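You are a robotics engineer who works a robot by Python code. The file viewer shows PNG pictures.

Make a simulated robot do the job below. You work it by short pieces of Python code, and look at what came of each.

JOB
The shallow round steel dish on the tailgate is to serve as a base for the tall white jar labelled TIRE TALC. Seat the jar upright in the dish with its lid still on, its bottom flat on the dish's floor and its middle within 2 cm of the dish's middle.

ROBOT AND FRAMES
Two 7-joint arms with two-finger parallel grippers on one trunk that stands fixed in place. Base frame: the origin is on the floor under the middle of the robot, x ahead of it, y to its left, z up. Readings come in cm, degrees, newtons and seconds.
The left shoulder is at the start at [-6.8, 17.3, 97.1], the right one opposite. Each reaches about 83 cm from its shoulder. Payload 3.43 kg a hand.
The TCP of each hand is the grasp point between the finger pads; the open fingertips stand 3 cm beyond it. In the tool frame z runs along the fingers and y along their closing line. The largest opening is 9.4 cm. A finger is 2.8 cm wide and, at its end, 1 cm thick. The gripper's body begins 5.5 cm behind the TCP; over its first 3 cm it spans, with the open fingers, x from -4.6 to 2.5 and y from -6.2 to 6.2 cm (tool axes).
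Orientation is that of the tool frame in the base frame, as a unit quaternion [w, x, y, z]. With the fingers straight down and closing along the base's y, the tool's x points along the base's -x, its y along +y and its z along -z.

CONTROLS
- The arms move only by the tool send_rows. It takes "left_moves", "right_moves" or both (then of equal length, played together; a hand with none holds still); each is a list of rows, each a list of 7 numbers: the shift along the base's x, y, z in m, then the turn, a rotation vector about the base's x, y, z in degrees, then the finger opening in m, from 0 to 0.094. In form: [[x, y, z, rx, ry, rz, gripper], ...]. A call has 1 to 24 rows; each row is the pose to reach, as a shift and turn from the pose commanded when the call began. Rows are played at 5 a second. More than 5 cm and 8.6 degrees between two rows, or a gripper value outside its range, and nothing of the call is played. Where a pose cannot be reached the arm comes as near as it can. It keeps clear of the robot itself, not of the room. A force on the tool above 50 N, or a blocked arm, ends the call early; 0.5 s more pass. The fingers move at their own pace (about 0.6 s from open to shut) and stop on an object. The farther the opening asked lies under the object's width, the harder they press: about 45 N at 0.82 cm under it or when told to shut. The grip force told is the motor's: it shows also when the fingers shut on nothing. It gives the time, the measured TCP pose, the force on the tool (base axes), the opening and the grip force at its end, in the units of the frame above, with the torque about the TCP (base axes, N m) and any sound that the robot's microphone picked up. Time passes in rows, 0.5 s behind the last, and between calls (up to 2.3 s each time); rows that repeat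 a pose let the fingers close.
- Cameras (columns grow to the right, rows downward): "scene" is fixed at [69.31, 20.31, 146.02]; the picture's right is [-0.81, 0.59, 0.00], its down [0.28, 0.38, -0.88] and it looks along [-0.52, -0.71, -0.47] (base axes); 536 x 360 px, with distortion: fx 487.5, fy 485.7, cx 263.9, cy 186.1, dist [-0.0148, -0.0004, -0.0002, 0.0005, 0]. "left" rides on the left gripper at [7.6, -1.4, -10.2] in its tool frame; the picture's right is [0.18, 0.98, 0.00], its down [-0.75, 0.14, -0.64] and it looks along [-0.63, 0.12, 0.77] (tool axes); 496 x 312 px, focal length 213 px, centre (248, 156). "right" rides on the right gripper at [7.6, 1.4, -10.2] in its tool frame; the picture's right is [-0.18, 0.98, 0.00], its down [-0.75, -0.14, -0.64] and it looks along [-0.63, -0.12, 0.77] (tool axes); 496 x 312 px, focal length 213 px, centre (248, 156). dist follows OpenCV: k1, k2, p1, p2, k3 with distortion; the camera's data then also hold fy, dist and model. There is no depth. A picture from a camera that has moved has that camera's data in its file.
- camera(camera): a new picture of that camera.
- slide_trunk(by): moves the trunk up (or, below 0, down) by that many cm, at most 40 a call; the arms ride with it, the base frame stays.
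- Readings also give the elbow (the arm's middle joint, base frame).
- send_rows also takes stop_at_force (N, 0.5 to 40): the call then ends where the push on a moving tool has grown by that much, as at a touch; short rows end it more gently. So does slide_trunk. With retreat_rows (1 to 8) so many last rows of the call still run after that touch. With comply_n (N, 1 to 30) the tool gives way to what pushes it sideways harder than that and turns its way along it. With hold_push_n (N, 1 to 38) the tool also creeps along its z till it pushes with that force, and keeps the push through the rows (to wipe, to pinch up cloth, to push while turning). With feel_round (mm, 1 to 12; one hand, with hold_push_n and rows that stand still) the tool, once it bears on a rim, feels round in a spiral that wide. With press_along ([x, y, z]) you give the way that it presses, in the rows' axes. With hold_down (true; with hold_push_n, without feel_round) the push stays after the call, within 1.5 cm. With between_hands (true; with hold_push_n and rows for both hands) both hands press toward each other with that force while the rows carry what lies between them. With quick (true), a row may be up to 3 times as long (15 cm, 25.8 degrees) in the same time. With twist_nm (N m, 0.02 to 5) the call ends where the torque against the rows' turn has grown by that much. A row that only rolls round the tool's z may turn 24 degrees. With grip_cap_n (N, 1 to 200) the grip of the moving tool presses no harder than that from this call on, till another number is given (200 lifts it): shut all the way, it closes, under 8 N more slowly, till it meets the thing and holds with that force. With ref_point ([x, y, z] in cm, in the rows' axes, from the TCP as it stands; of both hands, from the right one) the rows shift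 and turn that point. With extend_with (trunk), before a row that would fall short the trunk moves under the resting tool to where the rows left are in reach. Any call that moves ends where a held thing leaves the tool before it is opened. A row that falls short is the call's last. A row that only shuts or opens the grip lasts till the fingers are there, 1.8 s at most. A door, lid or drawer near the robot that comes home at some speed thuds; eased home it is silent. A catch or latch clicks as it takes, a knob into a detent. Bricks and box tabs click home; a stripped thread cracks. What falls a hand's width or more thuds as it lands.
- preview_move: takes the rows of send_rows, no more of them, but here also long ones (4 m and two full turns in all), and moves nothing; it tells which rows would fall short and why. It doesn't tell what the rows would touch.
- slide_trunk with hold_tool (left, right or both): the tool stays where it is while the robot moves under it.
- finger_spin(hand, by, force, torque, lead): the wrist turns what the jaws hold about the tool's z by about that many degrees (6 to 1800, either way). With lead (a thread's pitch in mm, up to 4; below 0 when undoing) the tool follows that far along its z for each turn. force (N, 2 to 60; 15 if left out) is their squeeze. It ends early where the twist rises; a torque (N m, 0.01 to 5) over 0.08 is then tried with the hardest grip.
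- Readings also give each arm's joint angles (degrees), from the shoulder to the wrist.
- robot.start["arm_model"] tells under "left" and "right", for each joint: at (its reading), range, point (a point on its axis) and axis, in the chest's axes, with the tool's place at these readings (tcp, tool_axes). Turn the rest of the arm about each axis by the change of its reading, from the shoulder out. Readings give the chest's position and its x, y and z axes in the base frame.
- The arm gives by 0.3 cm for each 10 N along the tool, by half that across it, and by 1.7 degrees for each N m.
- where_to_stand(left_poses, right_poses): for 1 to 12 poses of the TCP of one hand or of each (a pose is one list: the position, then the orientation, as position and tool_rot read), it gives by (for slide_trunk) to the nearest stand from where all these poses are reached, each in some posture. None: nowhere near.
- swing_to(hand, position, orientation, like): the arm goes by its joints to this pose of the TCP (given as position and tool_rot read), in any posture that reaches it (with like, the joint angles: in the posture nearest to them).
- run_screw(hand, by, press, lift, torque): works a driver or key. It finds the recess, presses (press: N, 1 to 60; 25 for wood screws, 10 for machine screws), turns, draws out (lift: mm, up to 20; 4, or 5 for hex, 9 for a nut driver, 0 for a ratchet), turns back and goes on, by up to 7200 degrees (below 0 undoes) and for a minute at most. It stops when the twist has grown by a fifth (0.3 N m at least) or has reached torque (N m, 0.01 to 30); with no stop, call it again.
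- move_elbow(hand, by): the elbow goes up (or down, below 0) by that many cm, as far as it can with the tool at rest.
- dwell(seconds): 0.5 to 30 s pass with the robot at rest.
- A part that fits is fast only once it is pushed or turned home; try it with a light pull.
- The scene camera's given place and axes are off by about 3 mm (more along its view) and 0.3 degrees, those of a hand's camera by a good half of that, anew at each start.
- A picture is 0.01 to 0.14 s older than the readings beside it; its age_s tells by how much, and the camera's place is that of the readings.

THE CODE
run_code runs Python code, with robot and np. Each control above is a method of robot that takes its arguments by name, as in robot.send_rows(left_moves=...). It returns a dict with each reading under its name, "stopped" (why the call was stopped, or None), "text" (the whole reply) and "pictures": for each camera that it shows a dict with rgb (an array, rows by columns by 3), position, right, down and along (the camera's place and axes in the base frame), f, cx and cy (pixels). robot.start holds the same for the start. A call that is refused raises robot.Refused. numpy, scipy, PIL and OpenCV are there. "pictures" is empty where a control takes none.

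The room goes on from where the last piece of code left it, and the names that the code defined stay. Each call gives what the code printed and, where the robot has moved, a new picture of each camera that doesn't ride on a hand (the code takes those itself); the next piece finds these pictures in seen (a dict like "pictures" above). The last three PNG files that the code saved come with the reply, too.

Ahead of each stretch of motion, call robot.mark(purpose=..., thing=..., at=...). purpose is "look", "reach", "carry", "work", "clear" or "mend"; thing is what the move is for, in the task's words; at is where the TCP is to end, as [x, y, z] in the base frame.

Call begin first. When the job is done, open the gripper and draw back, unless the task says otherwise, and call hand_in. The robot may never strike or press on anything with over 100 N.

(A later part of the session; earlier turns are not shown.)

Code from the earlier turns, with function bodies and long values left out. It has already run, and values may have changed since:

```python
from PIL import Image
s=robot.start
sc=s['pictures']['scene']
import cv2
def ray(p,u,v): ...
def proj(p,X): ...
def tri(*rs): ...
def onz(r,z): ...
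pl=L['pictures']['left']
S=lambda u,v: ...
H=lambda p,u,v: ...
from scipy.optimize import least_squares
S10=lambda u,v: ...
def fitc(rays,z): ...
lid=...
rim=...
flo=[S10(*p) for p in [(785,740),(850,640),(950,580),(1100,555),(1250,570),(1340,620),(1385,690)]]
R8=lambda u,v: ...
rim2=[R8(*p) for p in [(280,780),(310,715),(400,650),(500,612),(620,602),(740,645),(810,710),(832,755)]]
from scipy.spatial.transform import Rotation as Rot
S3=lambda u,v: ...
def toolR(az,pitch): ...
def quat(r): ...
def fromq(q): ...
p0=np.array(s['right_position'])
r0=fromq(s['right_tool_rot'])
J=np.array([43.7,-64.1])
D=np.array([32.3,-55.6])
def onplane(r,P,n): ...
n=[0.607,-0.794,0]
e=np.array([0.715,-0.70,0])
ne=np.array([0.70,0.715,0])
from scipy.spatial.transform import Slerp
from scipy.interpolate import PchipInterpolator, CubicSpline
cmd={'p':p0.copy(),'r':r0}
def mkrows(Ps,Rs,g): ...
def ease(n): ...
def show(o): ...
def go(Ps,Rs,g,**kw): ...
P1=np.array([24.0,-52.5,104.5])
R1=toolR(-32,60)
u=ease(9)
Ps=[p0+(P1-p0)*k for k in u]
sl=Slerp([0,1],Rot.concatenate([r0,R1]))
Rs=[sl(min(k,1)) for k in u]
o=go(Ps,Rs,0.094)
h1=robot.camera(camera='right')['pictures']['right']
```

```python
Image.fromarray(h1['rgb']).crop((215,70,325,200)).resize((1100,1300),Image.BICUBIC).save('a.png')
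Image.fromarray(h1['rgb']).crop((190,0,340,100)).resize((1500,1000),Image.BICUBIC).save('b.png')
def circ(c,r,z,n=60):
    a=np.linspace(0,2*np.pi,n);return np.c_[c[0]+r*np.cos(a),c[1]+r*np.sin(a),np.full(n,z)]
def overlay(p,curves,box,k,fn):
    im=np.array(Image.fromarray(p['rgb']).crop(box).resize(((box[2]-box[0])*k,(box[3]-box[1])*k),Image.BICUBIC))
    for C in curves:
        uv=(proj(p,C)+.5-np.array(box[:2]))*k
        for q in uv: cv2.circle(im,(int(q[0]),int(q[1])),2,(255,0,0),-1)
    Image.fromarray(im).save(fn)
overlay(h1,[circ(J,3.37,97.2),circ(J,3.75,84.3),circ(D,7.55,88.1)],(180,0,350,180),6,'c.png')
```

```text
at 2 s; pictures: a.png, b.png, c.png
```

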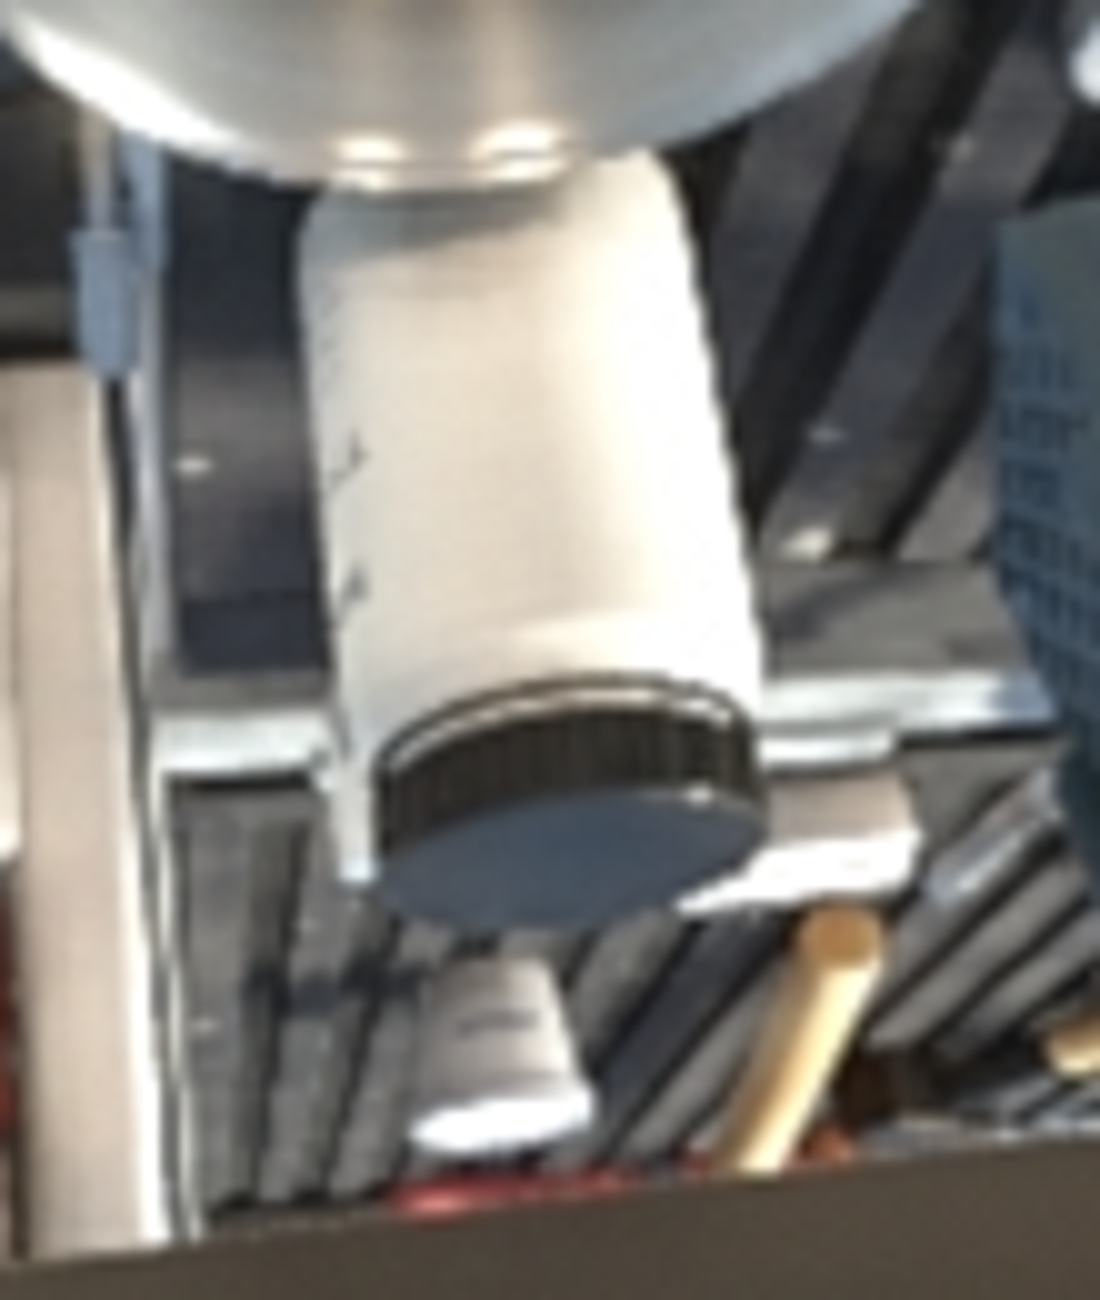

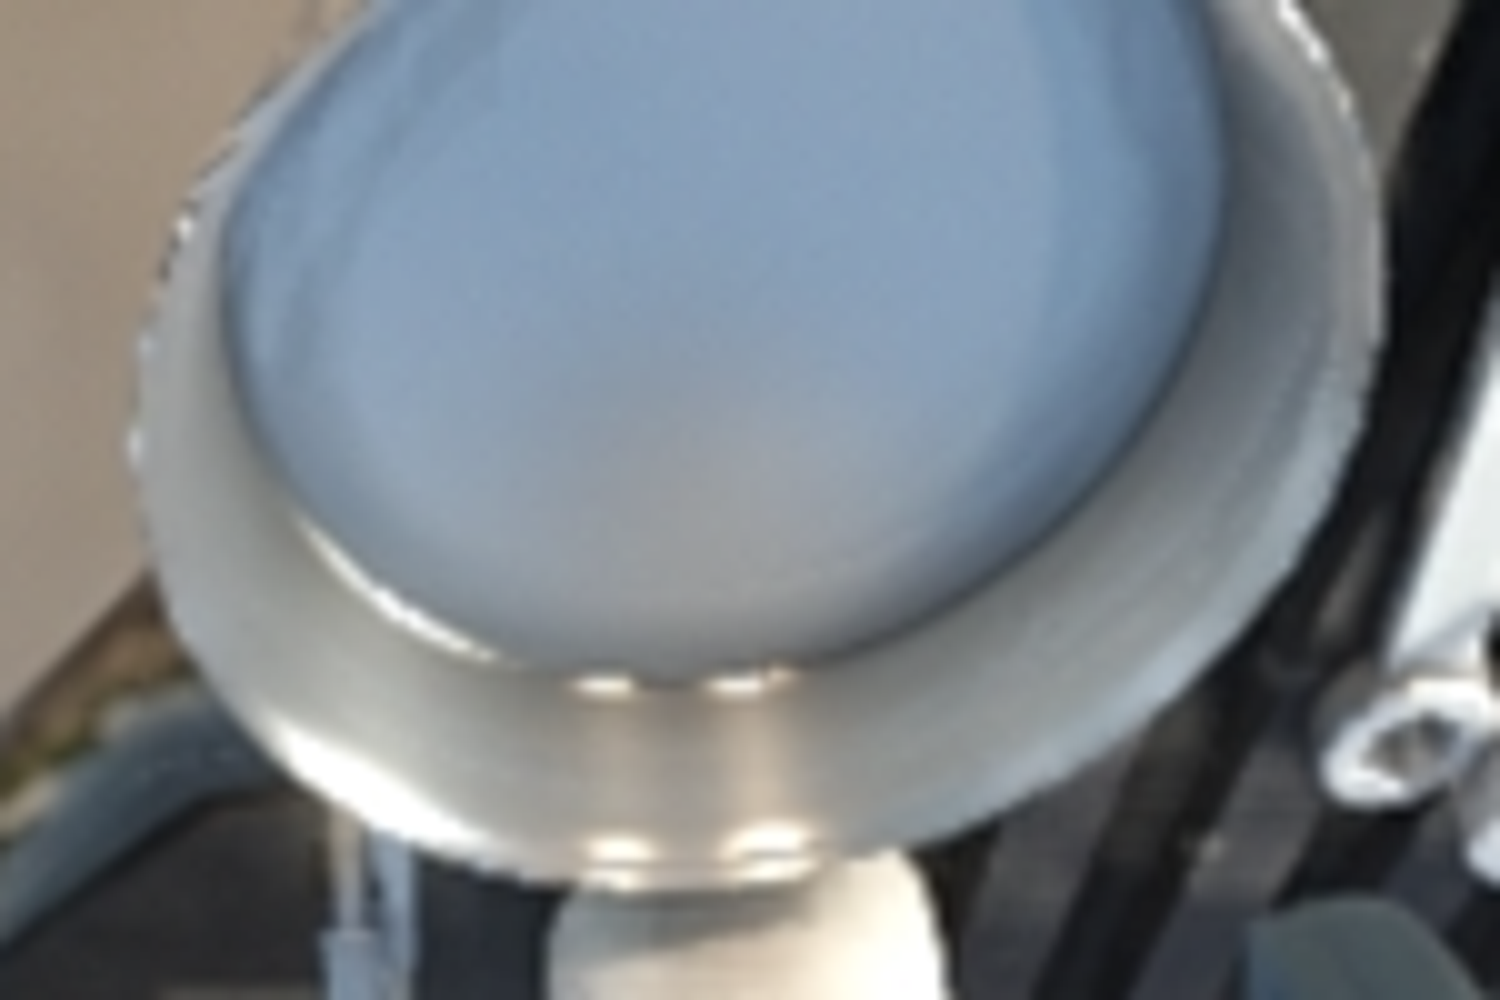

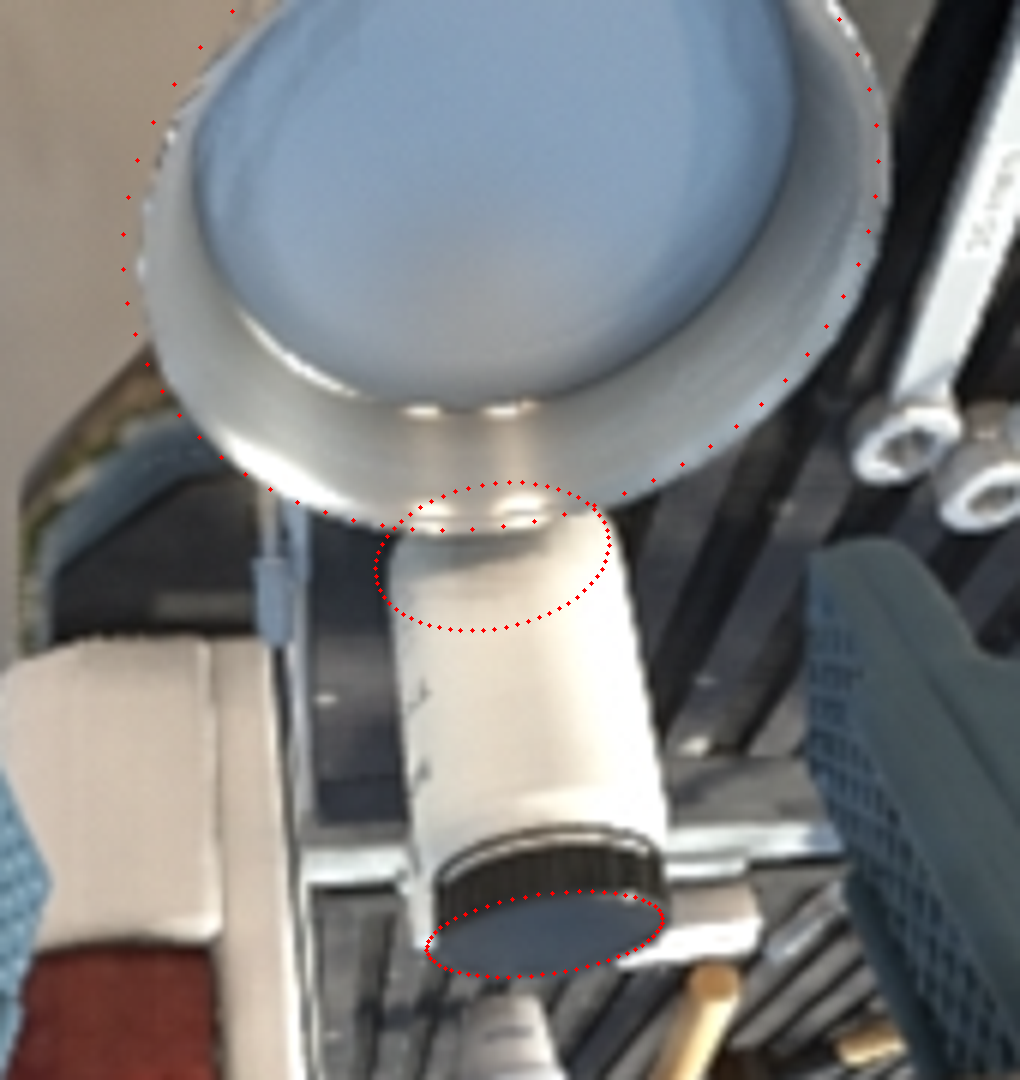

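```python
A10=lambda u,v:ray(h1,215+u/10-.5,70+v/10-.5)
B10=lambda u,v:ray(h1,190+u/10-.5,v/10-.5)
lidh=[A10(*p) for p in [(380,885),(440,838),(540,800),(650,788),(740,800),(765,825),(720,875),(620,915),(510,932),(420,920)]]
rimh=[B10(*p) for p in [(370,10),(190,200),(133,440),(170,600),(280,765),(450,862),(650,895),(900,845),(1100,750),(1290,580),(1375,390),(1380,220),(1300,10)]]
floh=[B10(*p) for p in [(400,10),(230,220),(240,400),(350,570),(520,665),(700,685),(900,635),(1080,500),(1200,300),(1225,140)]]
def fit3(rays,q0):
    f=least_squares(lambda q:[np.linalg.norm(onz(r,q[2])[:2]-q[:2])-q[3] for r in rays],q0)
    return f.x.round(2),np.abs(f.fun).max().round(2)
print('lid',fit3(lid+lidh,[*J,97,3.4]))
print('rim',fit3(rim+rimh+rim2,[*D,88,7.5]))
print('floor',fit3(flo+floh,[*D,84.5,6.3]))
# body: rays tangent to an upright cylinder
tang=[A10(305,300),A10(335,650),A10(700,260),A10(760,660),S10(175,420),S10(222,680),S10(552,380),S10(588,660)]
def dist(r,c):
    o,d=r;d2=d[:2]/np.linalg.norm(d[:2]);v=c-o[:2];return abs(v[0]*d2[1]-v[1]*d2[0])
f=least_squares(lambda q:[dist(r,q[:2])-q[2] for r in tang],[*J,3.7]);print('body',f.x.round(2),f.fun.round(2))
Jc=f.x[:2]
def zoncyl(r,c,rad):
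    o,d=r;a=d[:2]@d[:2];b=2*(o[:2]-c)@d[:2];cc=(o[:2]-c)@(o[:2]-c)-rad**2
    t=(-b-np.sqrt(b*b-4*a*cc))/(2*a);return (o+t*d).round(2)
print('lid top',zoncyl(A10(580,793),Jc,3.35),'lid low',zoncyl(A10(580,710),Jc,3.35),'ring',zoncyl(A10(580,680),Jc,3.35),'shoulder',zoncyl(A10(580,625),Jc,3.7))
print('bottom',zoncyl(S10(420,858),Jc,3.5))
print('stay',tri(A10(103,300),S10(600,605)))
```

```text
lid (array([ 43.66, -63.83,  97.34,   3.3 ]), np.float64(0.33))
rim (array([ 32.5 , -55.33,  88.3 ,   7.49]), np.float64(0.34))
floor (array([ 32.5 , -55.38,  85.45,   6.16]), np.float64(0.45))
body [ 43.71 -63.68   3.67] [-0.04  0.08  0.13 -0.09 -0.03 -0.    0.02 -0.06]
lid top [ 40.99 -61.72  97.38] lid low [ 41.1  -61.58  95.98] ring [ 41.15 -61.52  95.46] shoulder [ 40.93 -61.24  94.67]
bottom [ 45.09 -60.46  84.32]
stay (array([ 38.29709355, -68.23572002,  84.63927307]), [1.1647486076555167, 1.1647486076555276])
at 2 s; pictures: none, as the robot has not moved
```

```python
J=np.array([43.7,-63.75]);D=np.array([32.5,-55.35])
az=-37;Rg=toolR(az,50);h=np.array([np.cos(np.radians(az)),np.sin(np.radians(az)),0]);up=np.array([0,0,1.])
G=np.array([*J,93.5])-0.7*h
def bez(C,t):
    C=[np.array(c,float) for c in C]
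    while len(C)>1: C=[a*(1-t)+b*t for a,b in zip(C[:-1],C[1:])]
    return C[0]
C=[cmd['p'],G-13*h+7.5*up,G-8*h+5*up,G-4*h+3*up,G]
u=ease(13)
sl=Slerp([0,1],Rot.concatenate([cmd['r'],Rg]))
Ps=[bez(C,k) for k in u];Rs=[sl(min(1,k/0.65)) for k in u]
lat=np.cross(up,h)
print(np.array([[(P-G)@h,(P-G)@lat,P[2]] for P in Ps]).round(1))
pv=robot.preview_move(right_moves=mkrows(Ps,Rs,0.094))['text'];print(pv)
if 'every row' in pv:
    robot.mark(purpose='reach',thing='tall white jar labelled TIRE TALC',at=[float(x) for x in G])
    o=go(Ps,Rs,0.094);show(o)
    h2=robot.camera(camera='right')['pictures']['right']
    Image.fromarray(h2['rgb']).resize((1488,936),Image.BICUBIC).save('a.png')
    s2=robot.camera(camera='scene')['pictures']['scene']
    Image.fromarray(s2['rgb']).crop((60,130,260,300)).resize((1200,1020),Image.BICUBIC).save('b.png')
```

```text
[[-2.050e+01 -2.500e+00  1.040e+02]
 [-1.860e+01 -1.900e+00  1.032e+02]
 [-1.650e+01 -1.400e+00  1.023e+02]
 [-1.410e+01 -9.000e-01  1.013e+02]
 [-1.180e+01 -5.000e-01  1.002e+02]
 [-9.600e+00 -3.000e-01  9.920e+01]
 [-7.600e+00 -1.000e-01  9.820e+01]
 [-5.800e+00 -0.000e+00  9.720e+01]
 [-4.100e+00 -0.000e+00  9.630e+01]
 [-2.700e+00 -0.000e+00  9.540e+01]
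 [-1.500e+00 -0.000e+00  9.460e+01]
 [-6.000e-01 -0.000e+00  9.390e+01]
 [ 0.000e+00  0.000e+00  9.350e+01]]
every row is in reach
{'stopped': None, 't': 5.4, 'right_position': [43.07, -63.21, 93.53], 'right_tool_rot': [0.324, 0.299, 0.891, -0.11], 'right_wrist_force': [0.0, 0.2, 1.0], 'right_moment': [-0.02, 0.02, 0.0], 'right_grip_width': 9.41, 'right_finger_force': 0.1, 'right_joint angles': [45.5, 26.1, 11.2, 65.6, -18.9, 29.6, 4.1], 'right_elbow': [9.2, -37.77, 116.17]}
: [45.5, 26.1, 11.2, 65.6, -18.9, 29.6, 4.1]
right_elbow: [9.2, -37.77, 116.17]
right joints allow a turn about the tool's z of: [210.0, -200.0]
trunk travel left (down, up): [-25.0, 8.5]
chest position: [-9.69, 0.1, 97.67]
chest axes: [[0.9866, 0.0, -0.1633], [0.0, 1.0, 0.0], [0.1633, 0.0, 0.9866]]
at 5 s; pictures: scene, a.png, b.png
```

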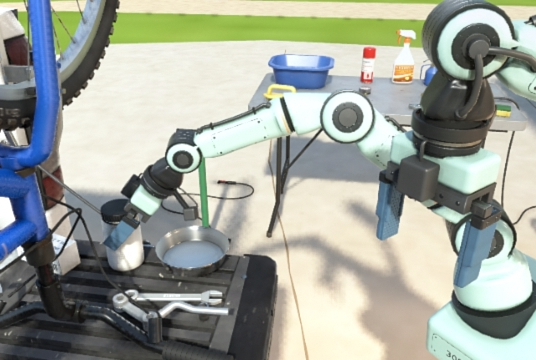

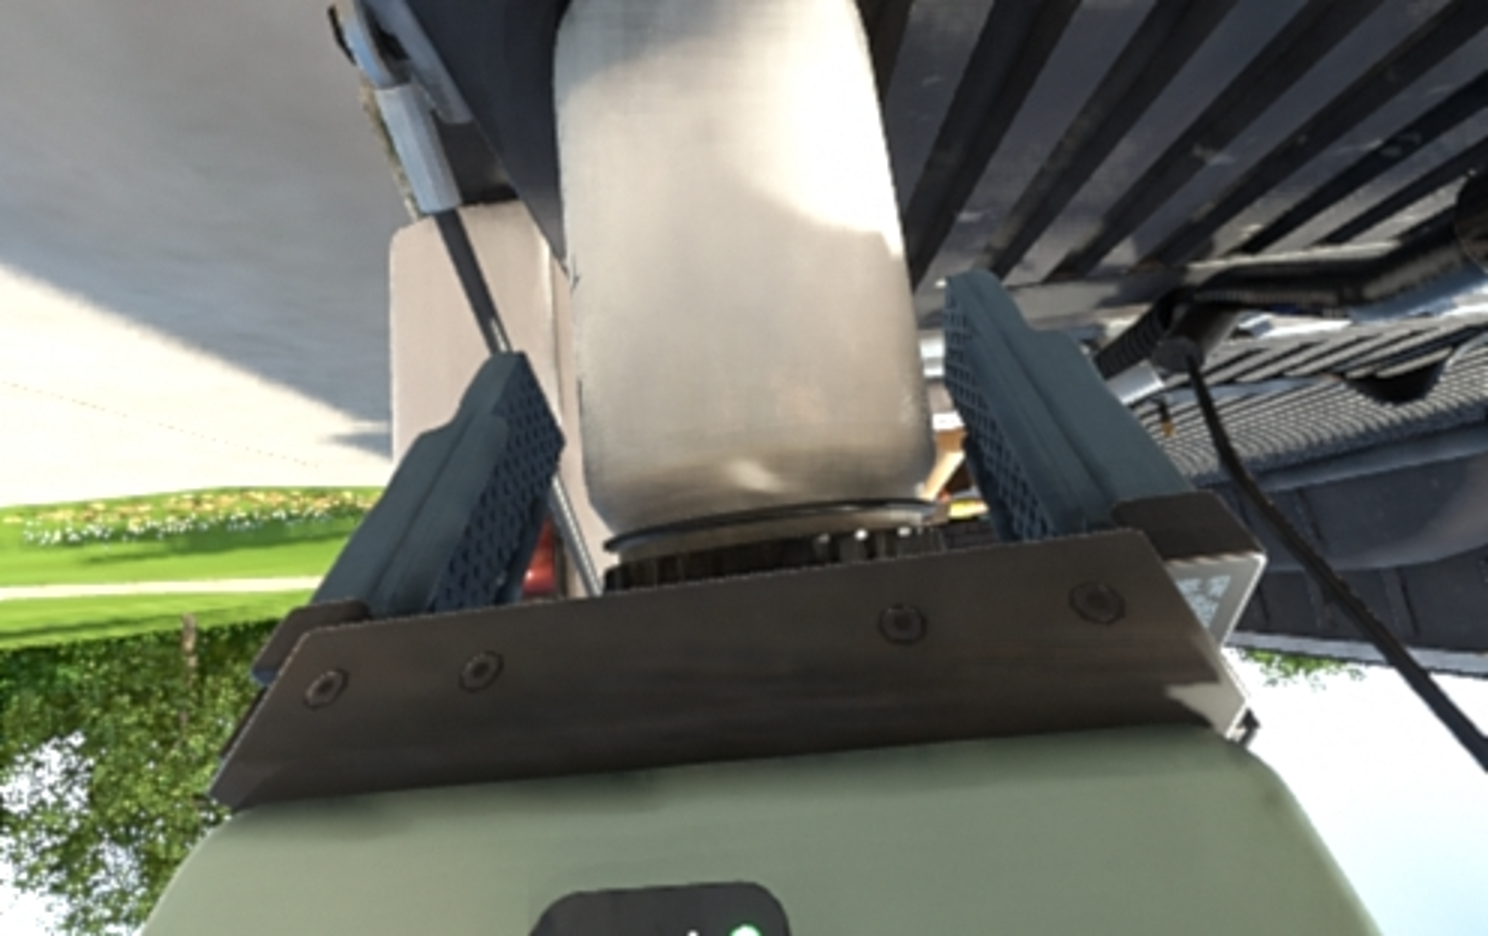

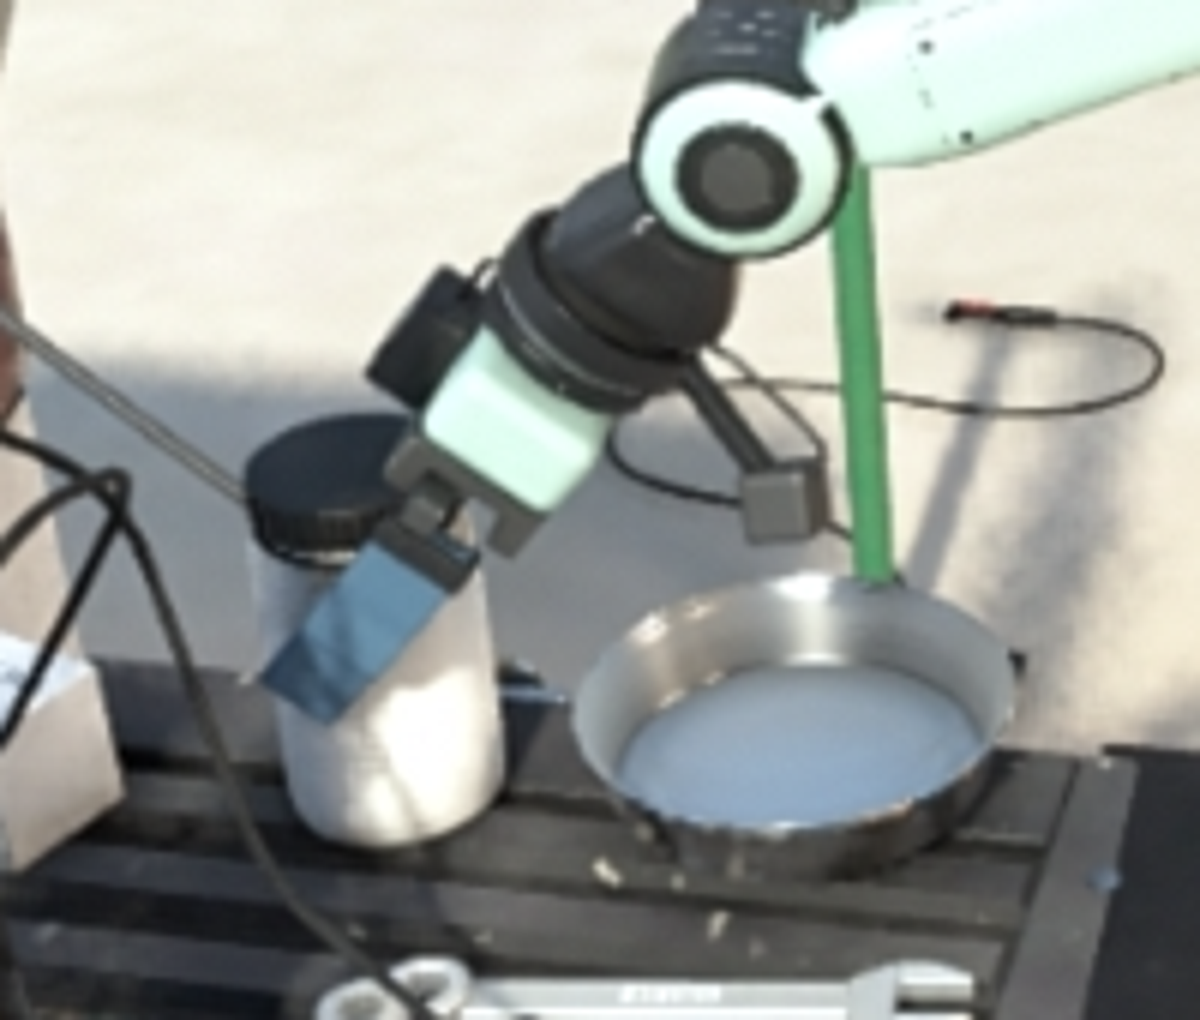

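```python
o=go([G],[Rg],0.0,grip_cap_n=28);show(o)
h3=robot.camera(camera='right')['pictures']['right']
overlay(h3,[circ(J,3.3,96),circ(J,3.67,94),circ(J,3.67,90),circ(J,3.67,85.3)],(0,0,496,312),3,'a.png')
```

```text
{'stopped': None, 't': 6.5, 'right_position': [43.07, -63.21, 93.53], 'right_tool_rot': [0.325, 0.297, 0.891, -0.109], 'right_wrist_force': [0.2, -0.2, 0.2], 'right_mean force': [0.14, 0.19, 0.13], 'right_moment': [-0.05, 0.01, -0.01], 'right_grip_width': 7.44, 'right_finger_force': 26.8, 'right_joint angles': [45.5, 26.1, 11.2, 65.7, -18.9, 29.5, 4.1], 'right_elbow': [9.2, -37.77, 116.17]}
: [45.5, 26.1, 11.2, 65.7, -18.9, 29.5, 4.1]
right_elbow: [9.2, -37.77, 116.17]
right joints allow a turn about the tool's z of: [210.0, -200.0]
trunk travel left (down, up): [-25.0, 8.5]
chest position: [-9.69, 0.1, 97.67]
chest axes: [[0.9866, 0.0, -0.1634], [0.0, 1.0, 0.0], [0.1634, 0.0, 0.9866]]
at 7 s; pictures: scene, a.png
```

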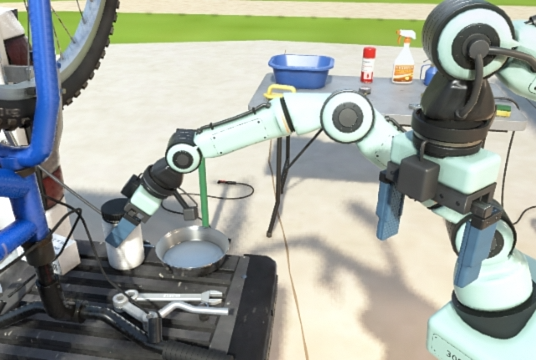

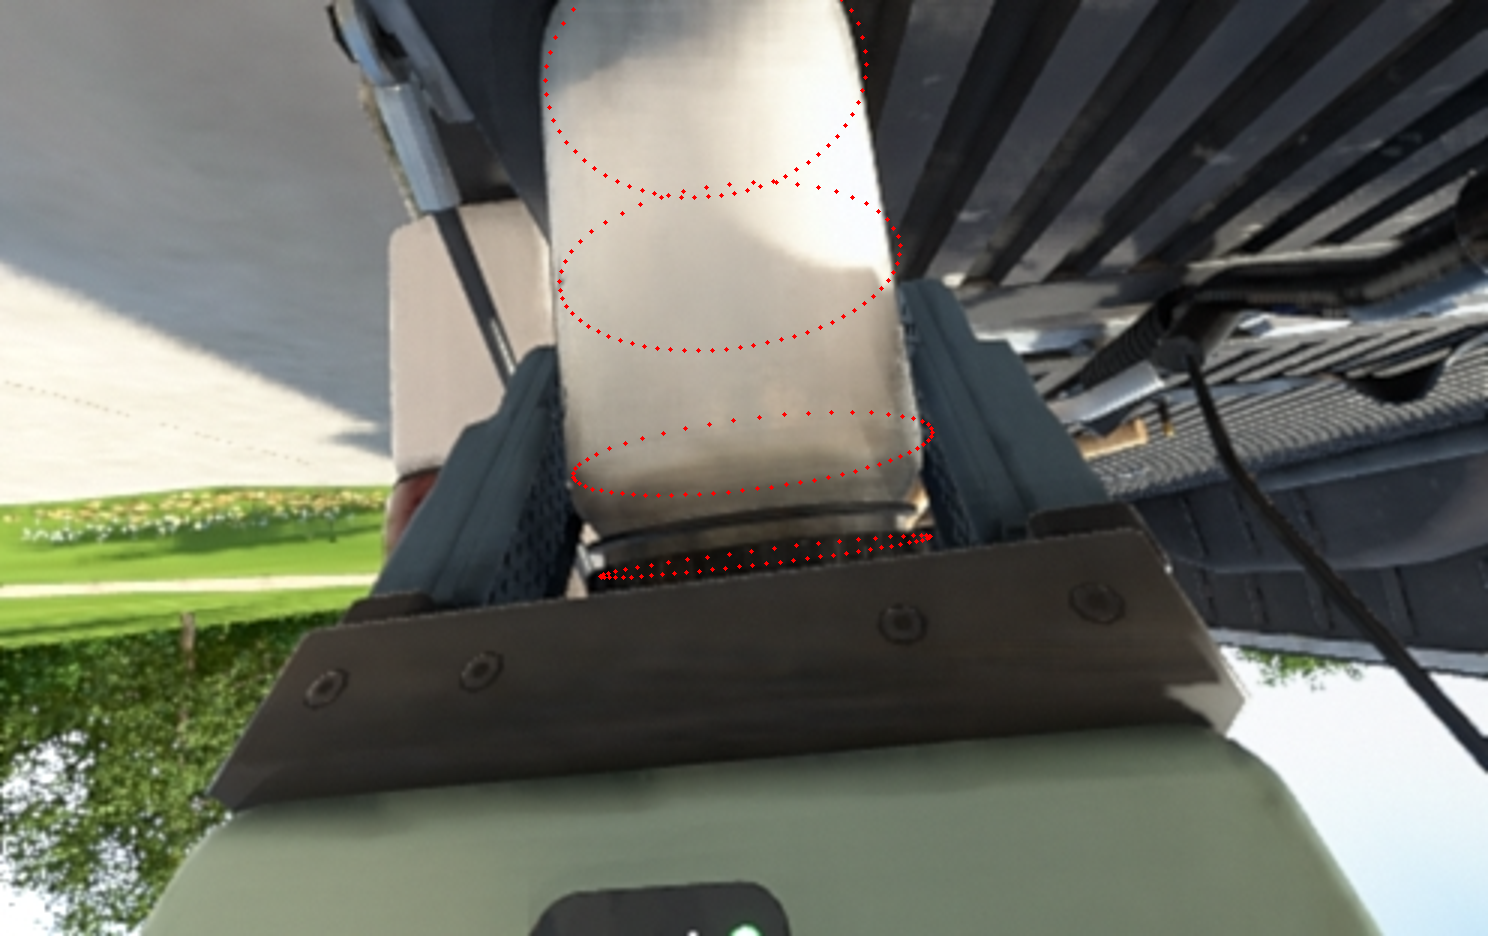

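```python
T=np.array([*(D-J),0]);Ld=np.linalg.norm(T);td=T/Ld
W=np.array([(0,0),(0.1,3),(1.1,5.7),(3.5,7),(7,7.3),(10.5,6.9),(12.9,5.6),(Ld-0.1,3.8),(Ld,2.2)])
sarc=np.r_[0,np.cumsum(np.linalg.norm(np.diff(W,axis=0),axis=1))]
cs=PchipInterpolator(sarc,W)
Q=cs(ease(15)*sarc[-1]);print(Q.round(1))
Ps=[G+a*td+b*up for a,b in Q];Rs=[Rg]*len(Ps)
pv=robot.preview_move(right_moves=mkrows(Ps,Rs,0.0))['text'];print(pv)
if 'every row' in pv:
    robot.mark(purpose='carry',thing='tall white jar labelled TIRE TALC',at=[float(x) for x in G+T+0.5*up])
    o=go(Ps,Rs,0.0);show(o)
    h4=robot.camera(camera='right')['pictures']['right']
    overlay(h4,[circ(D,7.5,88.3),circ(D,3.67,87.5)],(0,0,496,312),3,'a.png')
    s2=robot.camera(camera='scene')['pictures']['scene']
    overlay(s2,[circ(D,7.5,88.3),circ(D,3.67,86.8),circ(D,3.3,99.55)],(110,140,280,300),6,'b.png')
```

```text
[[ 0.   0.7]
 [ 0.   1.7]
 [ 0.1  3. ]
 [ 0.5  4.6]
 [ 1.3  6. ]
 [ 3.   6.9]
 [ 4.9  7.2]
 [ 6.9  7.3]
 [ 8.8  7.2]
 [10.6  6.9]
 [12.2  6.2]
 [13.3  5.1]
 [13.9  3.9]
 [14.   2.9]
 [14.   2.2]]
every row is in reach
{'stopped': None, 't': 10.0, 'right_position': [31.88, -54.97, 95.72], 'right_tool_rot': [0.325, 0.298, 0.891, -0.108], 'right_wrist_force': [0.0, 0.8, -1.9], 'right_moment': [0.0, 0.01, -0.01], 'right_grip_width': 7.43, 'right_finger_force': 26.8, 'right_joint angles': [50.6, 0.2, 10.4, 105.2, -10.5, 14.8, -0.4], 'right_elbow': [0.97, -30.79, 125.98]}
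.2, 10.4, 105.2, -10.5, 14.8, -0.4]
right_elbow: [0.97, -30.79, 125.98]
right joints allow a turn about the tool's z of: [170.0, -170.0]
trunk travel left (down, up): [-25.0, 8.5]
chest position: [-9.69, 0.08, 97.67]
chest axes: [[0.9866, 0.0, -0.1634], [0.0, 1.0, 0.0002], [0.1634, -0.0002, 0.9866]]
at 10 s; pictures: scene, a.png, b.png
```

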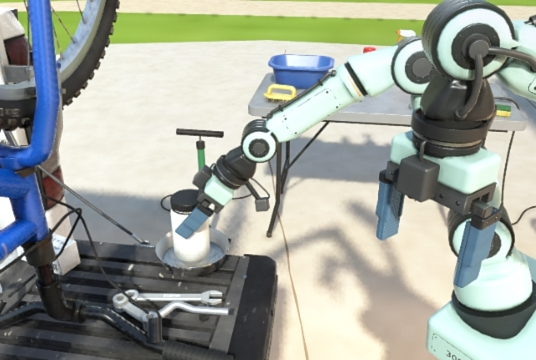

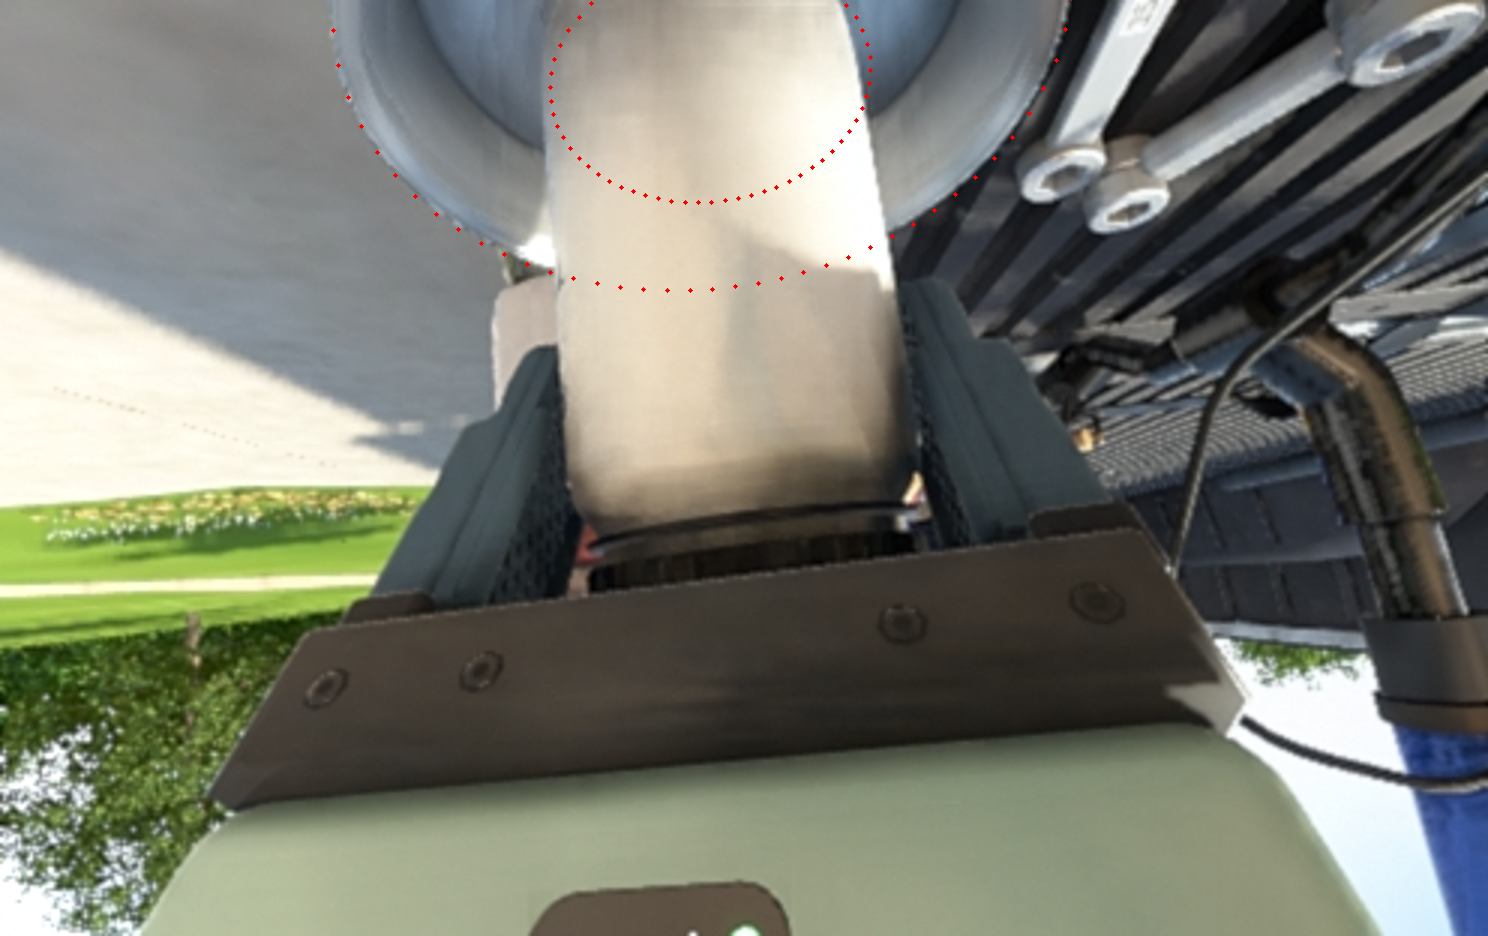

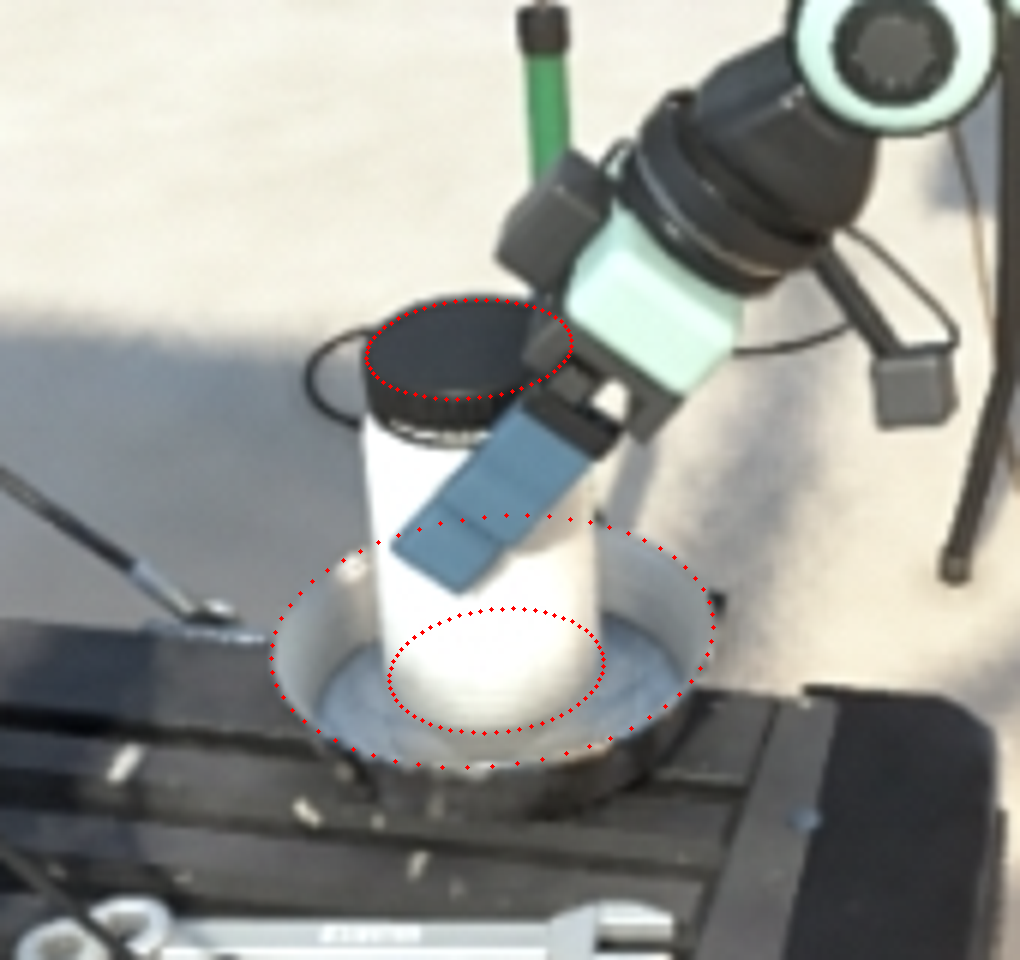

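```python
base=cmd['p'].copy()
Ps=[base-d*up for d in np.cumsum([0.4,0.35,0.3,0.25,0.25,0.2,0.2,0.2,0.2,0.2,0.2])]
o=go(Ps,[Rg]*len(Ps),0.0,stop_at_force=4);print(o['text'])
h5=robot.camera(camera='right')['pictures']['right']
Image.fromarray(h5['rgb']).resize((1488,936),Image.BICUBIC).save('a.png')
s2=robot.camera(camera='scene')['pictures']['scene']
Image.fromarray(s2['rgb']).crop((110,140,280,300)).resize((1020,960),Image.BICUBIC).save('b.png')
```

```text
t: 11.4
left_position: [29.31, -4.79, 116.77]
left_tool_rot: [0.0, -0.001, 1.0, -0.001]
left_wrist_force: [0.8, -0.6, -0.1]
left_moment: [-0.02, 0.02, -0.01]
left_grip_width: 9.4
left_finger_force: 0.1
left_joint angles: [-56.1, 27.0, -8.4, 54.3, -17.3, 106.9, 42.8]
left_elbow: [8.39, 13.28, 125.37]
right_position: [31.95, -55.04, 94.92]
right_tool_rot: [0.325, 0.297, 0.891, -0.109]
right_wrist_force: [0.7, 0.6, 0.0]
right_moment: [-0.04, 0.0, 0.0]
right_grip_width: 7.43
right_finger_force: 26.7
right_joint angles: [50.4, 1.0, 10.1, 105.7, -11.6, 13.4, 0.4]
right_elbow: [1.07, -30.98, 125.67]
right joints allow a turn about the tool's z of: [170.0, -170.0]
trunk travel left (down, up): [-25.0, 8.5]
chest position: [-9.7, 0.11, 97.66]
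chest axes: [[0.9866, 0.0, -0.1633], [0.0, 1.0, -0.0001], [0.1633, 0.0001, 0.9866]]
stopped in row 5 (right hand): the force on the tool changed by as much as was asked; the commanded pose now lies on the row's line, as far along as the tool got
at 11 s; pictures: scene, a.png, b.png
```

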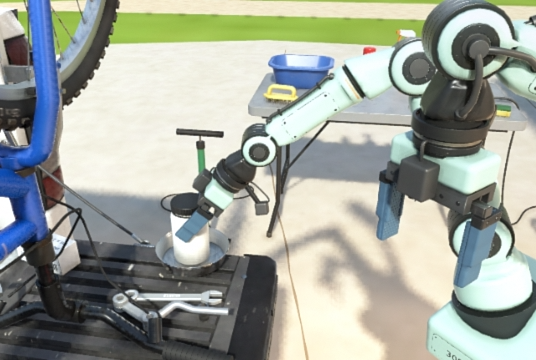

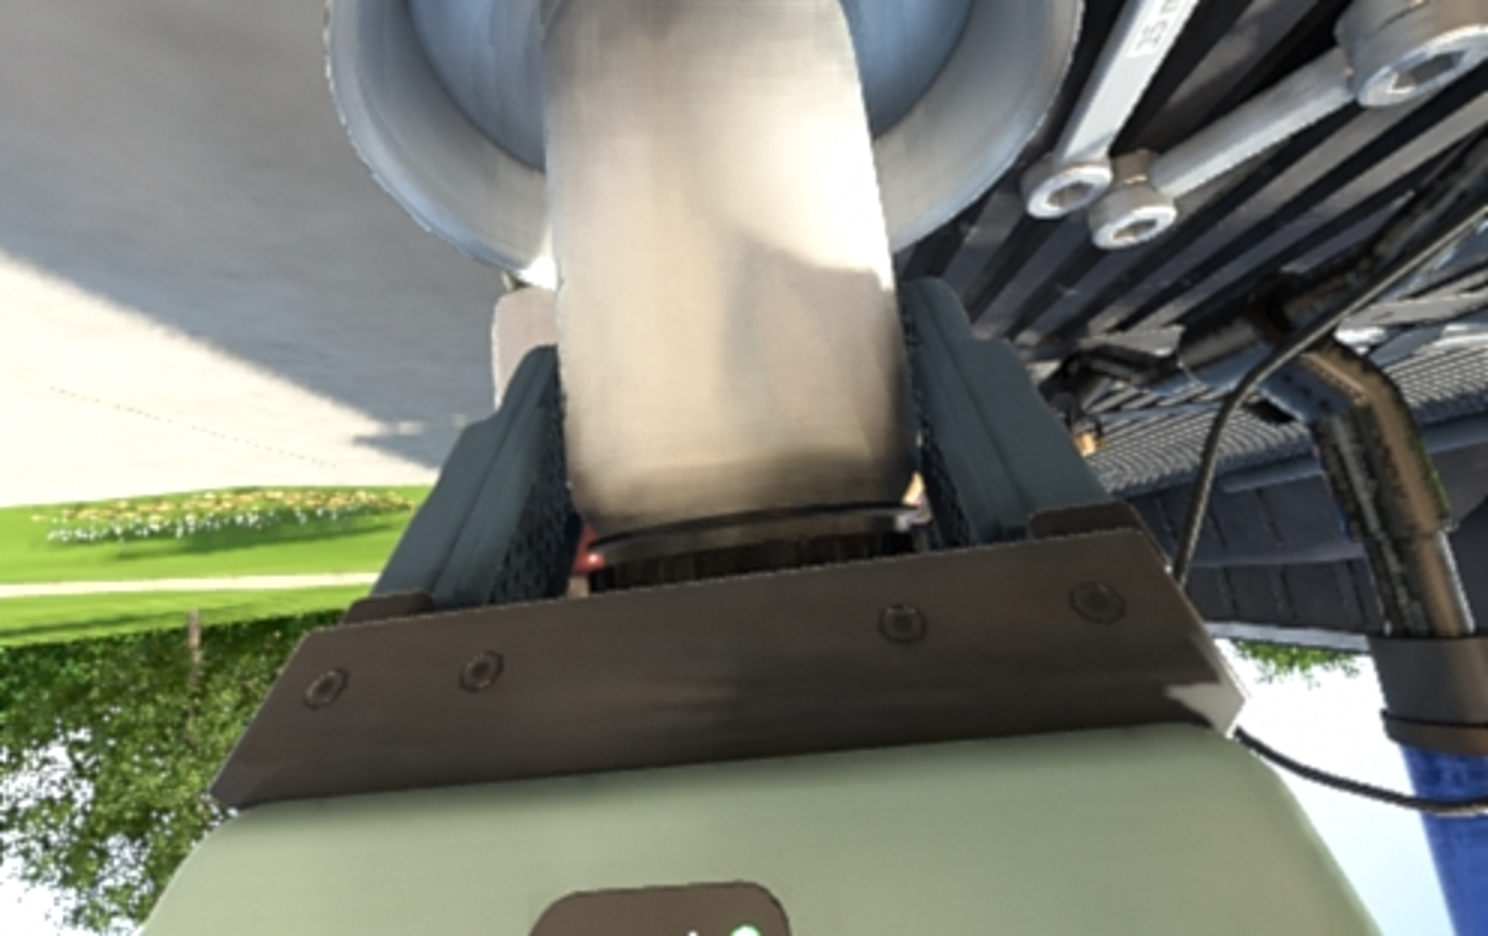

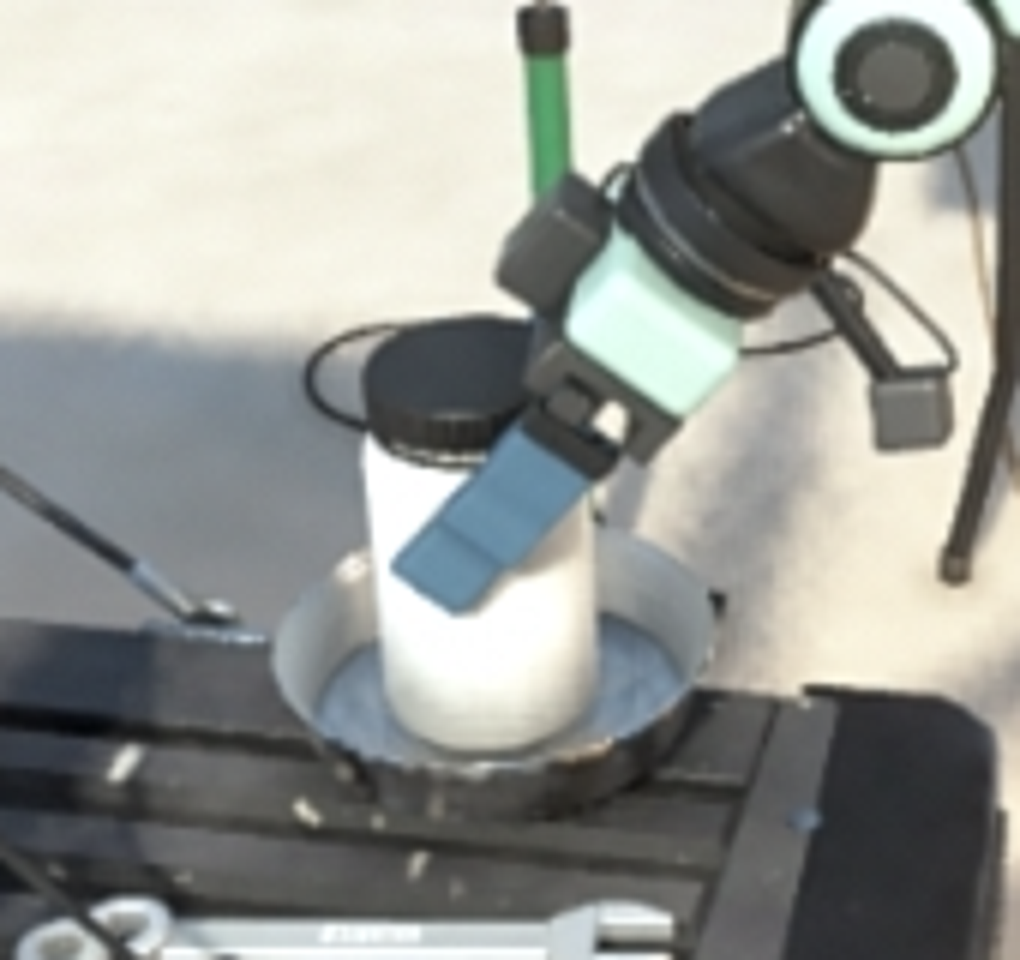

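```python
base=cmd['p'].copy();Rc=cmd['r']
E=base-13*h+11*up
robot.mark(purpose='clear',thing='tall white jar labelled TIRE TALC',at=[float(x) for x in E])
C=[base,base-4*h+4.8*up,E]
Ps=[base]+[bez(C,k) for k in ease(9)]
pv=robot.preview_move(right_moves=mkrows(Ps,[Rc]*len(Ps),0.094))['text'];print(pv)
if 'every row' in pv:
    o=go(Ps,[Rc]*len(Ps),0.094);show(o)
    h6=robot.camera(camera='right')['pictures']['right']
    overlay(h6,[circ(D,7.5,88.3),circ(D,3.3,98.75)],(0,0,496,312),3,'a.png')
    s2=robot.camera(camera='scene')['pictures']['scene']
    overlay(s2,[circ(D,7.5,88.3),circ(D,3.6,85.8),circ(D,3.3,98.75)],(110,140,280,300),6,'b.png')
```

```text
every row is in reach
{'stopped': None, 't': 14.2, 'right_position': [21.54, -47.09, 105.92], 'right_tool_rot': [0.326, 0.297, 0.891, -0.109], 'right_wrist_force': [-0.4, 0.2, -0.1], 'right_moment': [-0.01, -0.03, -0.03], 'right_grip_width': 9.4, 'right_finger_force': 0.0, 'right_joint angles': [45.1, -28.7, 3.1, 119.9, -0.1, 28.5, -10.3], 'right_elbow': [-10.31, -19.16, 129.21]}
.7, 3.1, 119.9, -0.1, 28.5, -10.3]
right_elbow: [-10.31, -19.16, 129.21]
right joints allow a turn about the tool's z of: [240.0, -210.0]
trunk travel left (down, up): [-25.0, 8.5]
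chest position: [-9.7, 0.11, 97.66]
chest axes: [[0.9866, 0.0, -0.1633], [0.0, 1.0, -0.0001], [0.1633, 0.0001, 0.9866]]
at 14 s; pictures: scene, a.png, b.png
```

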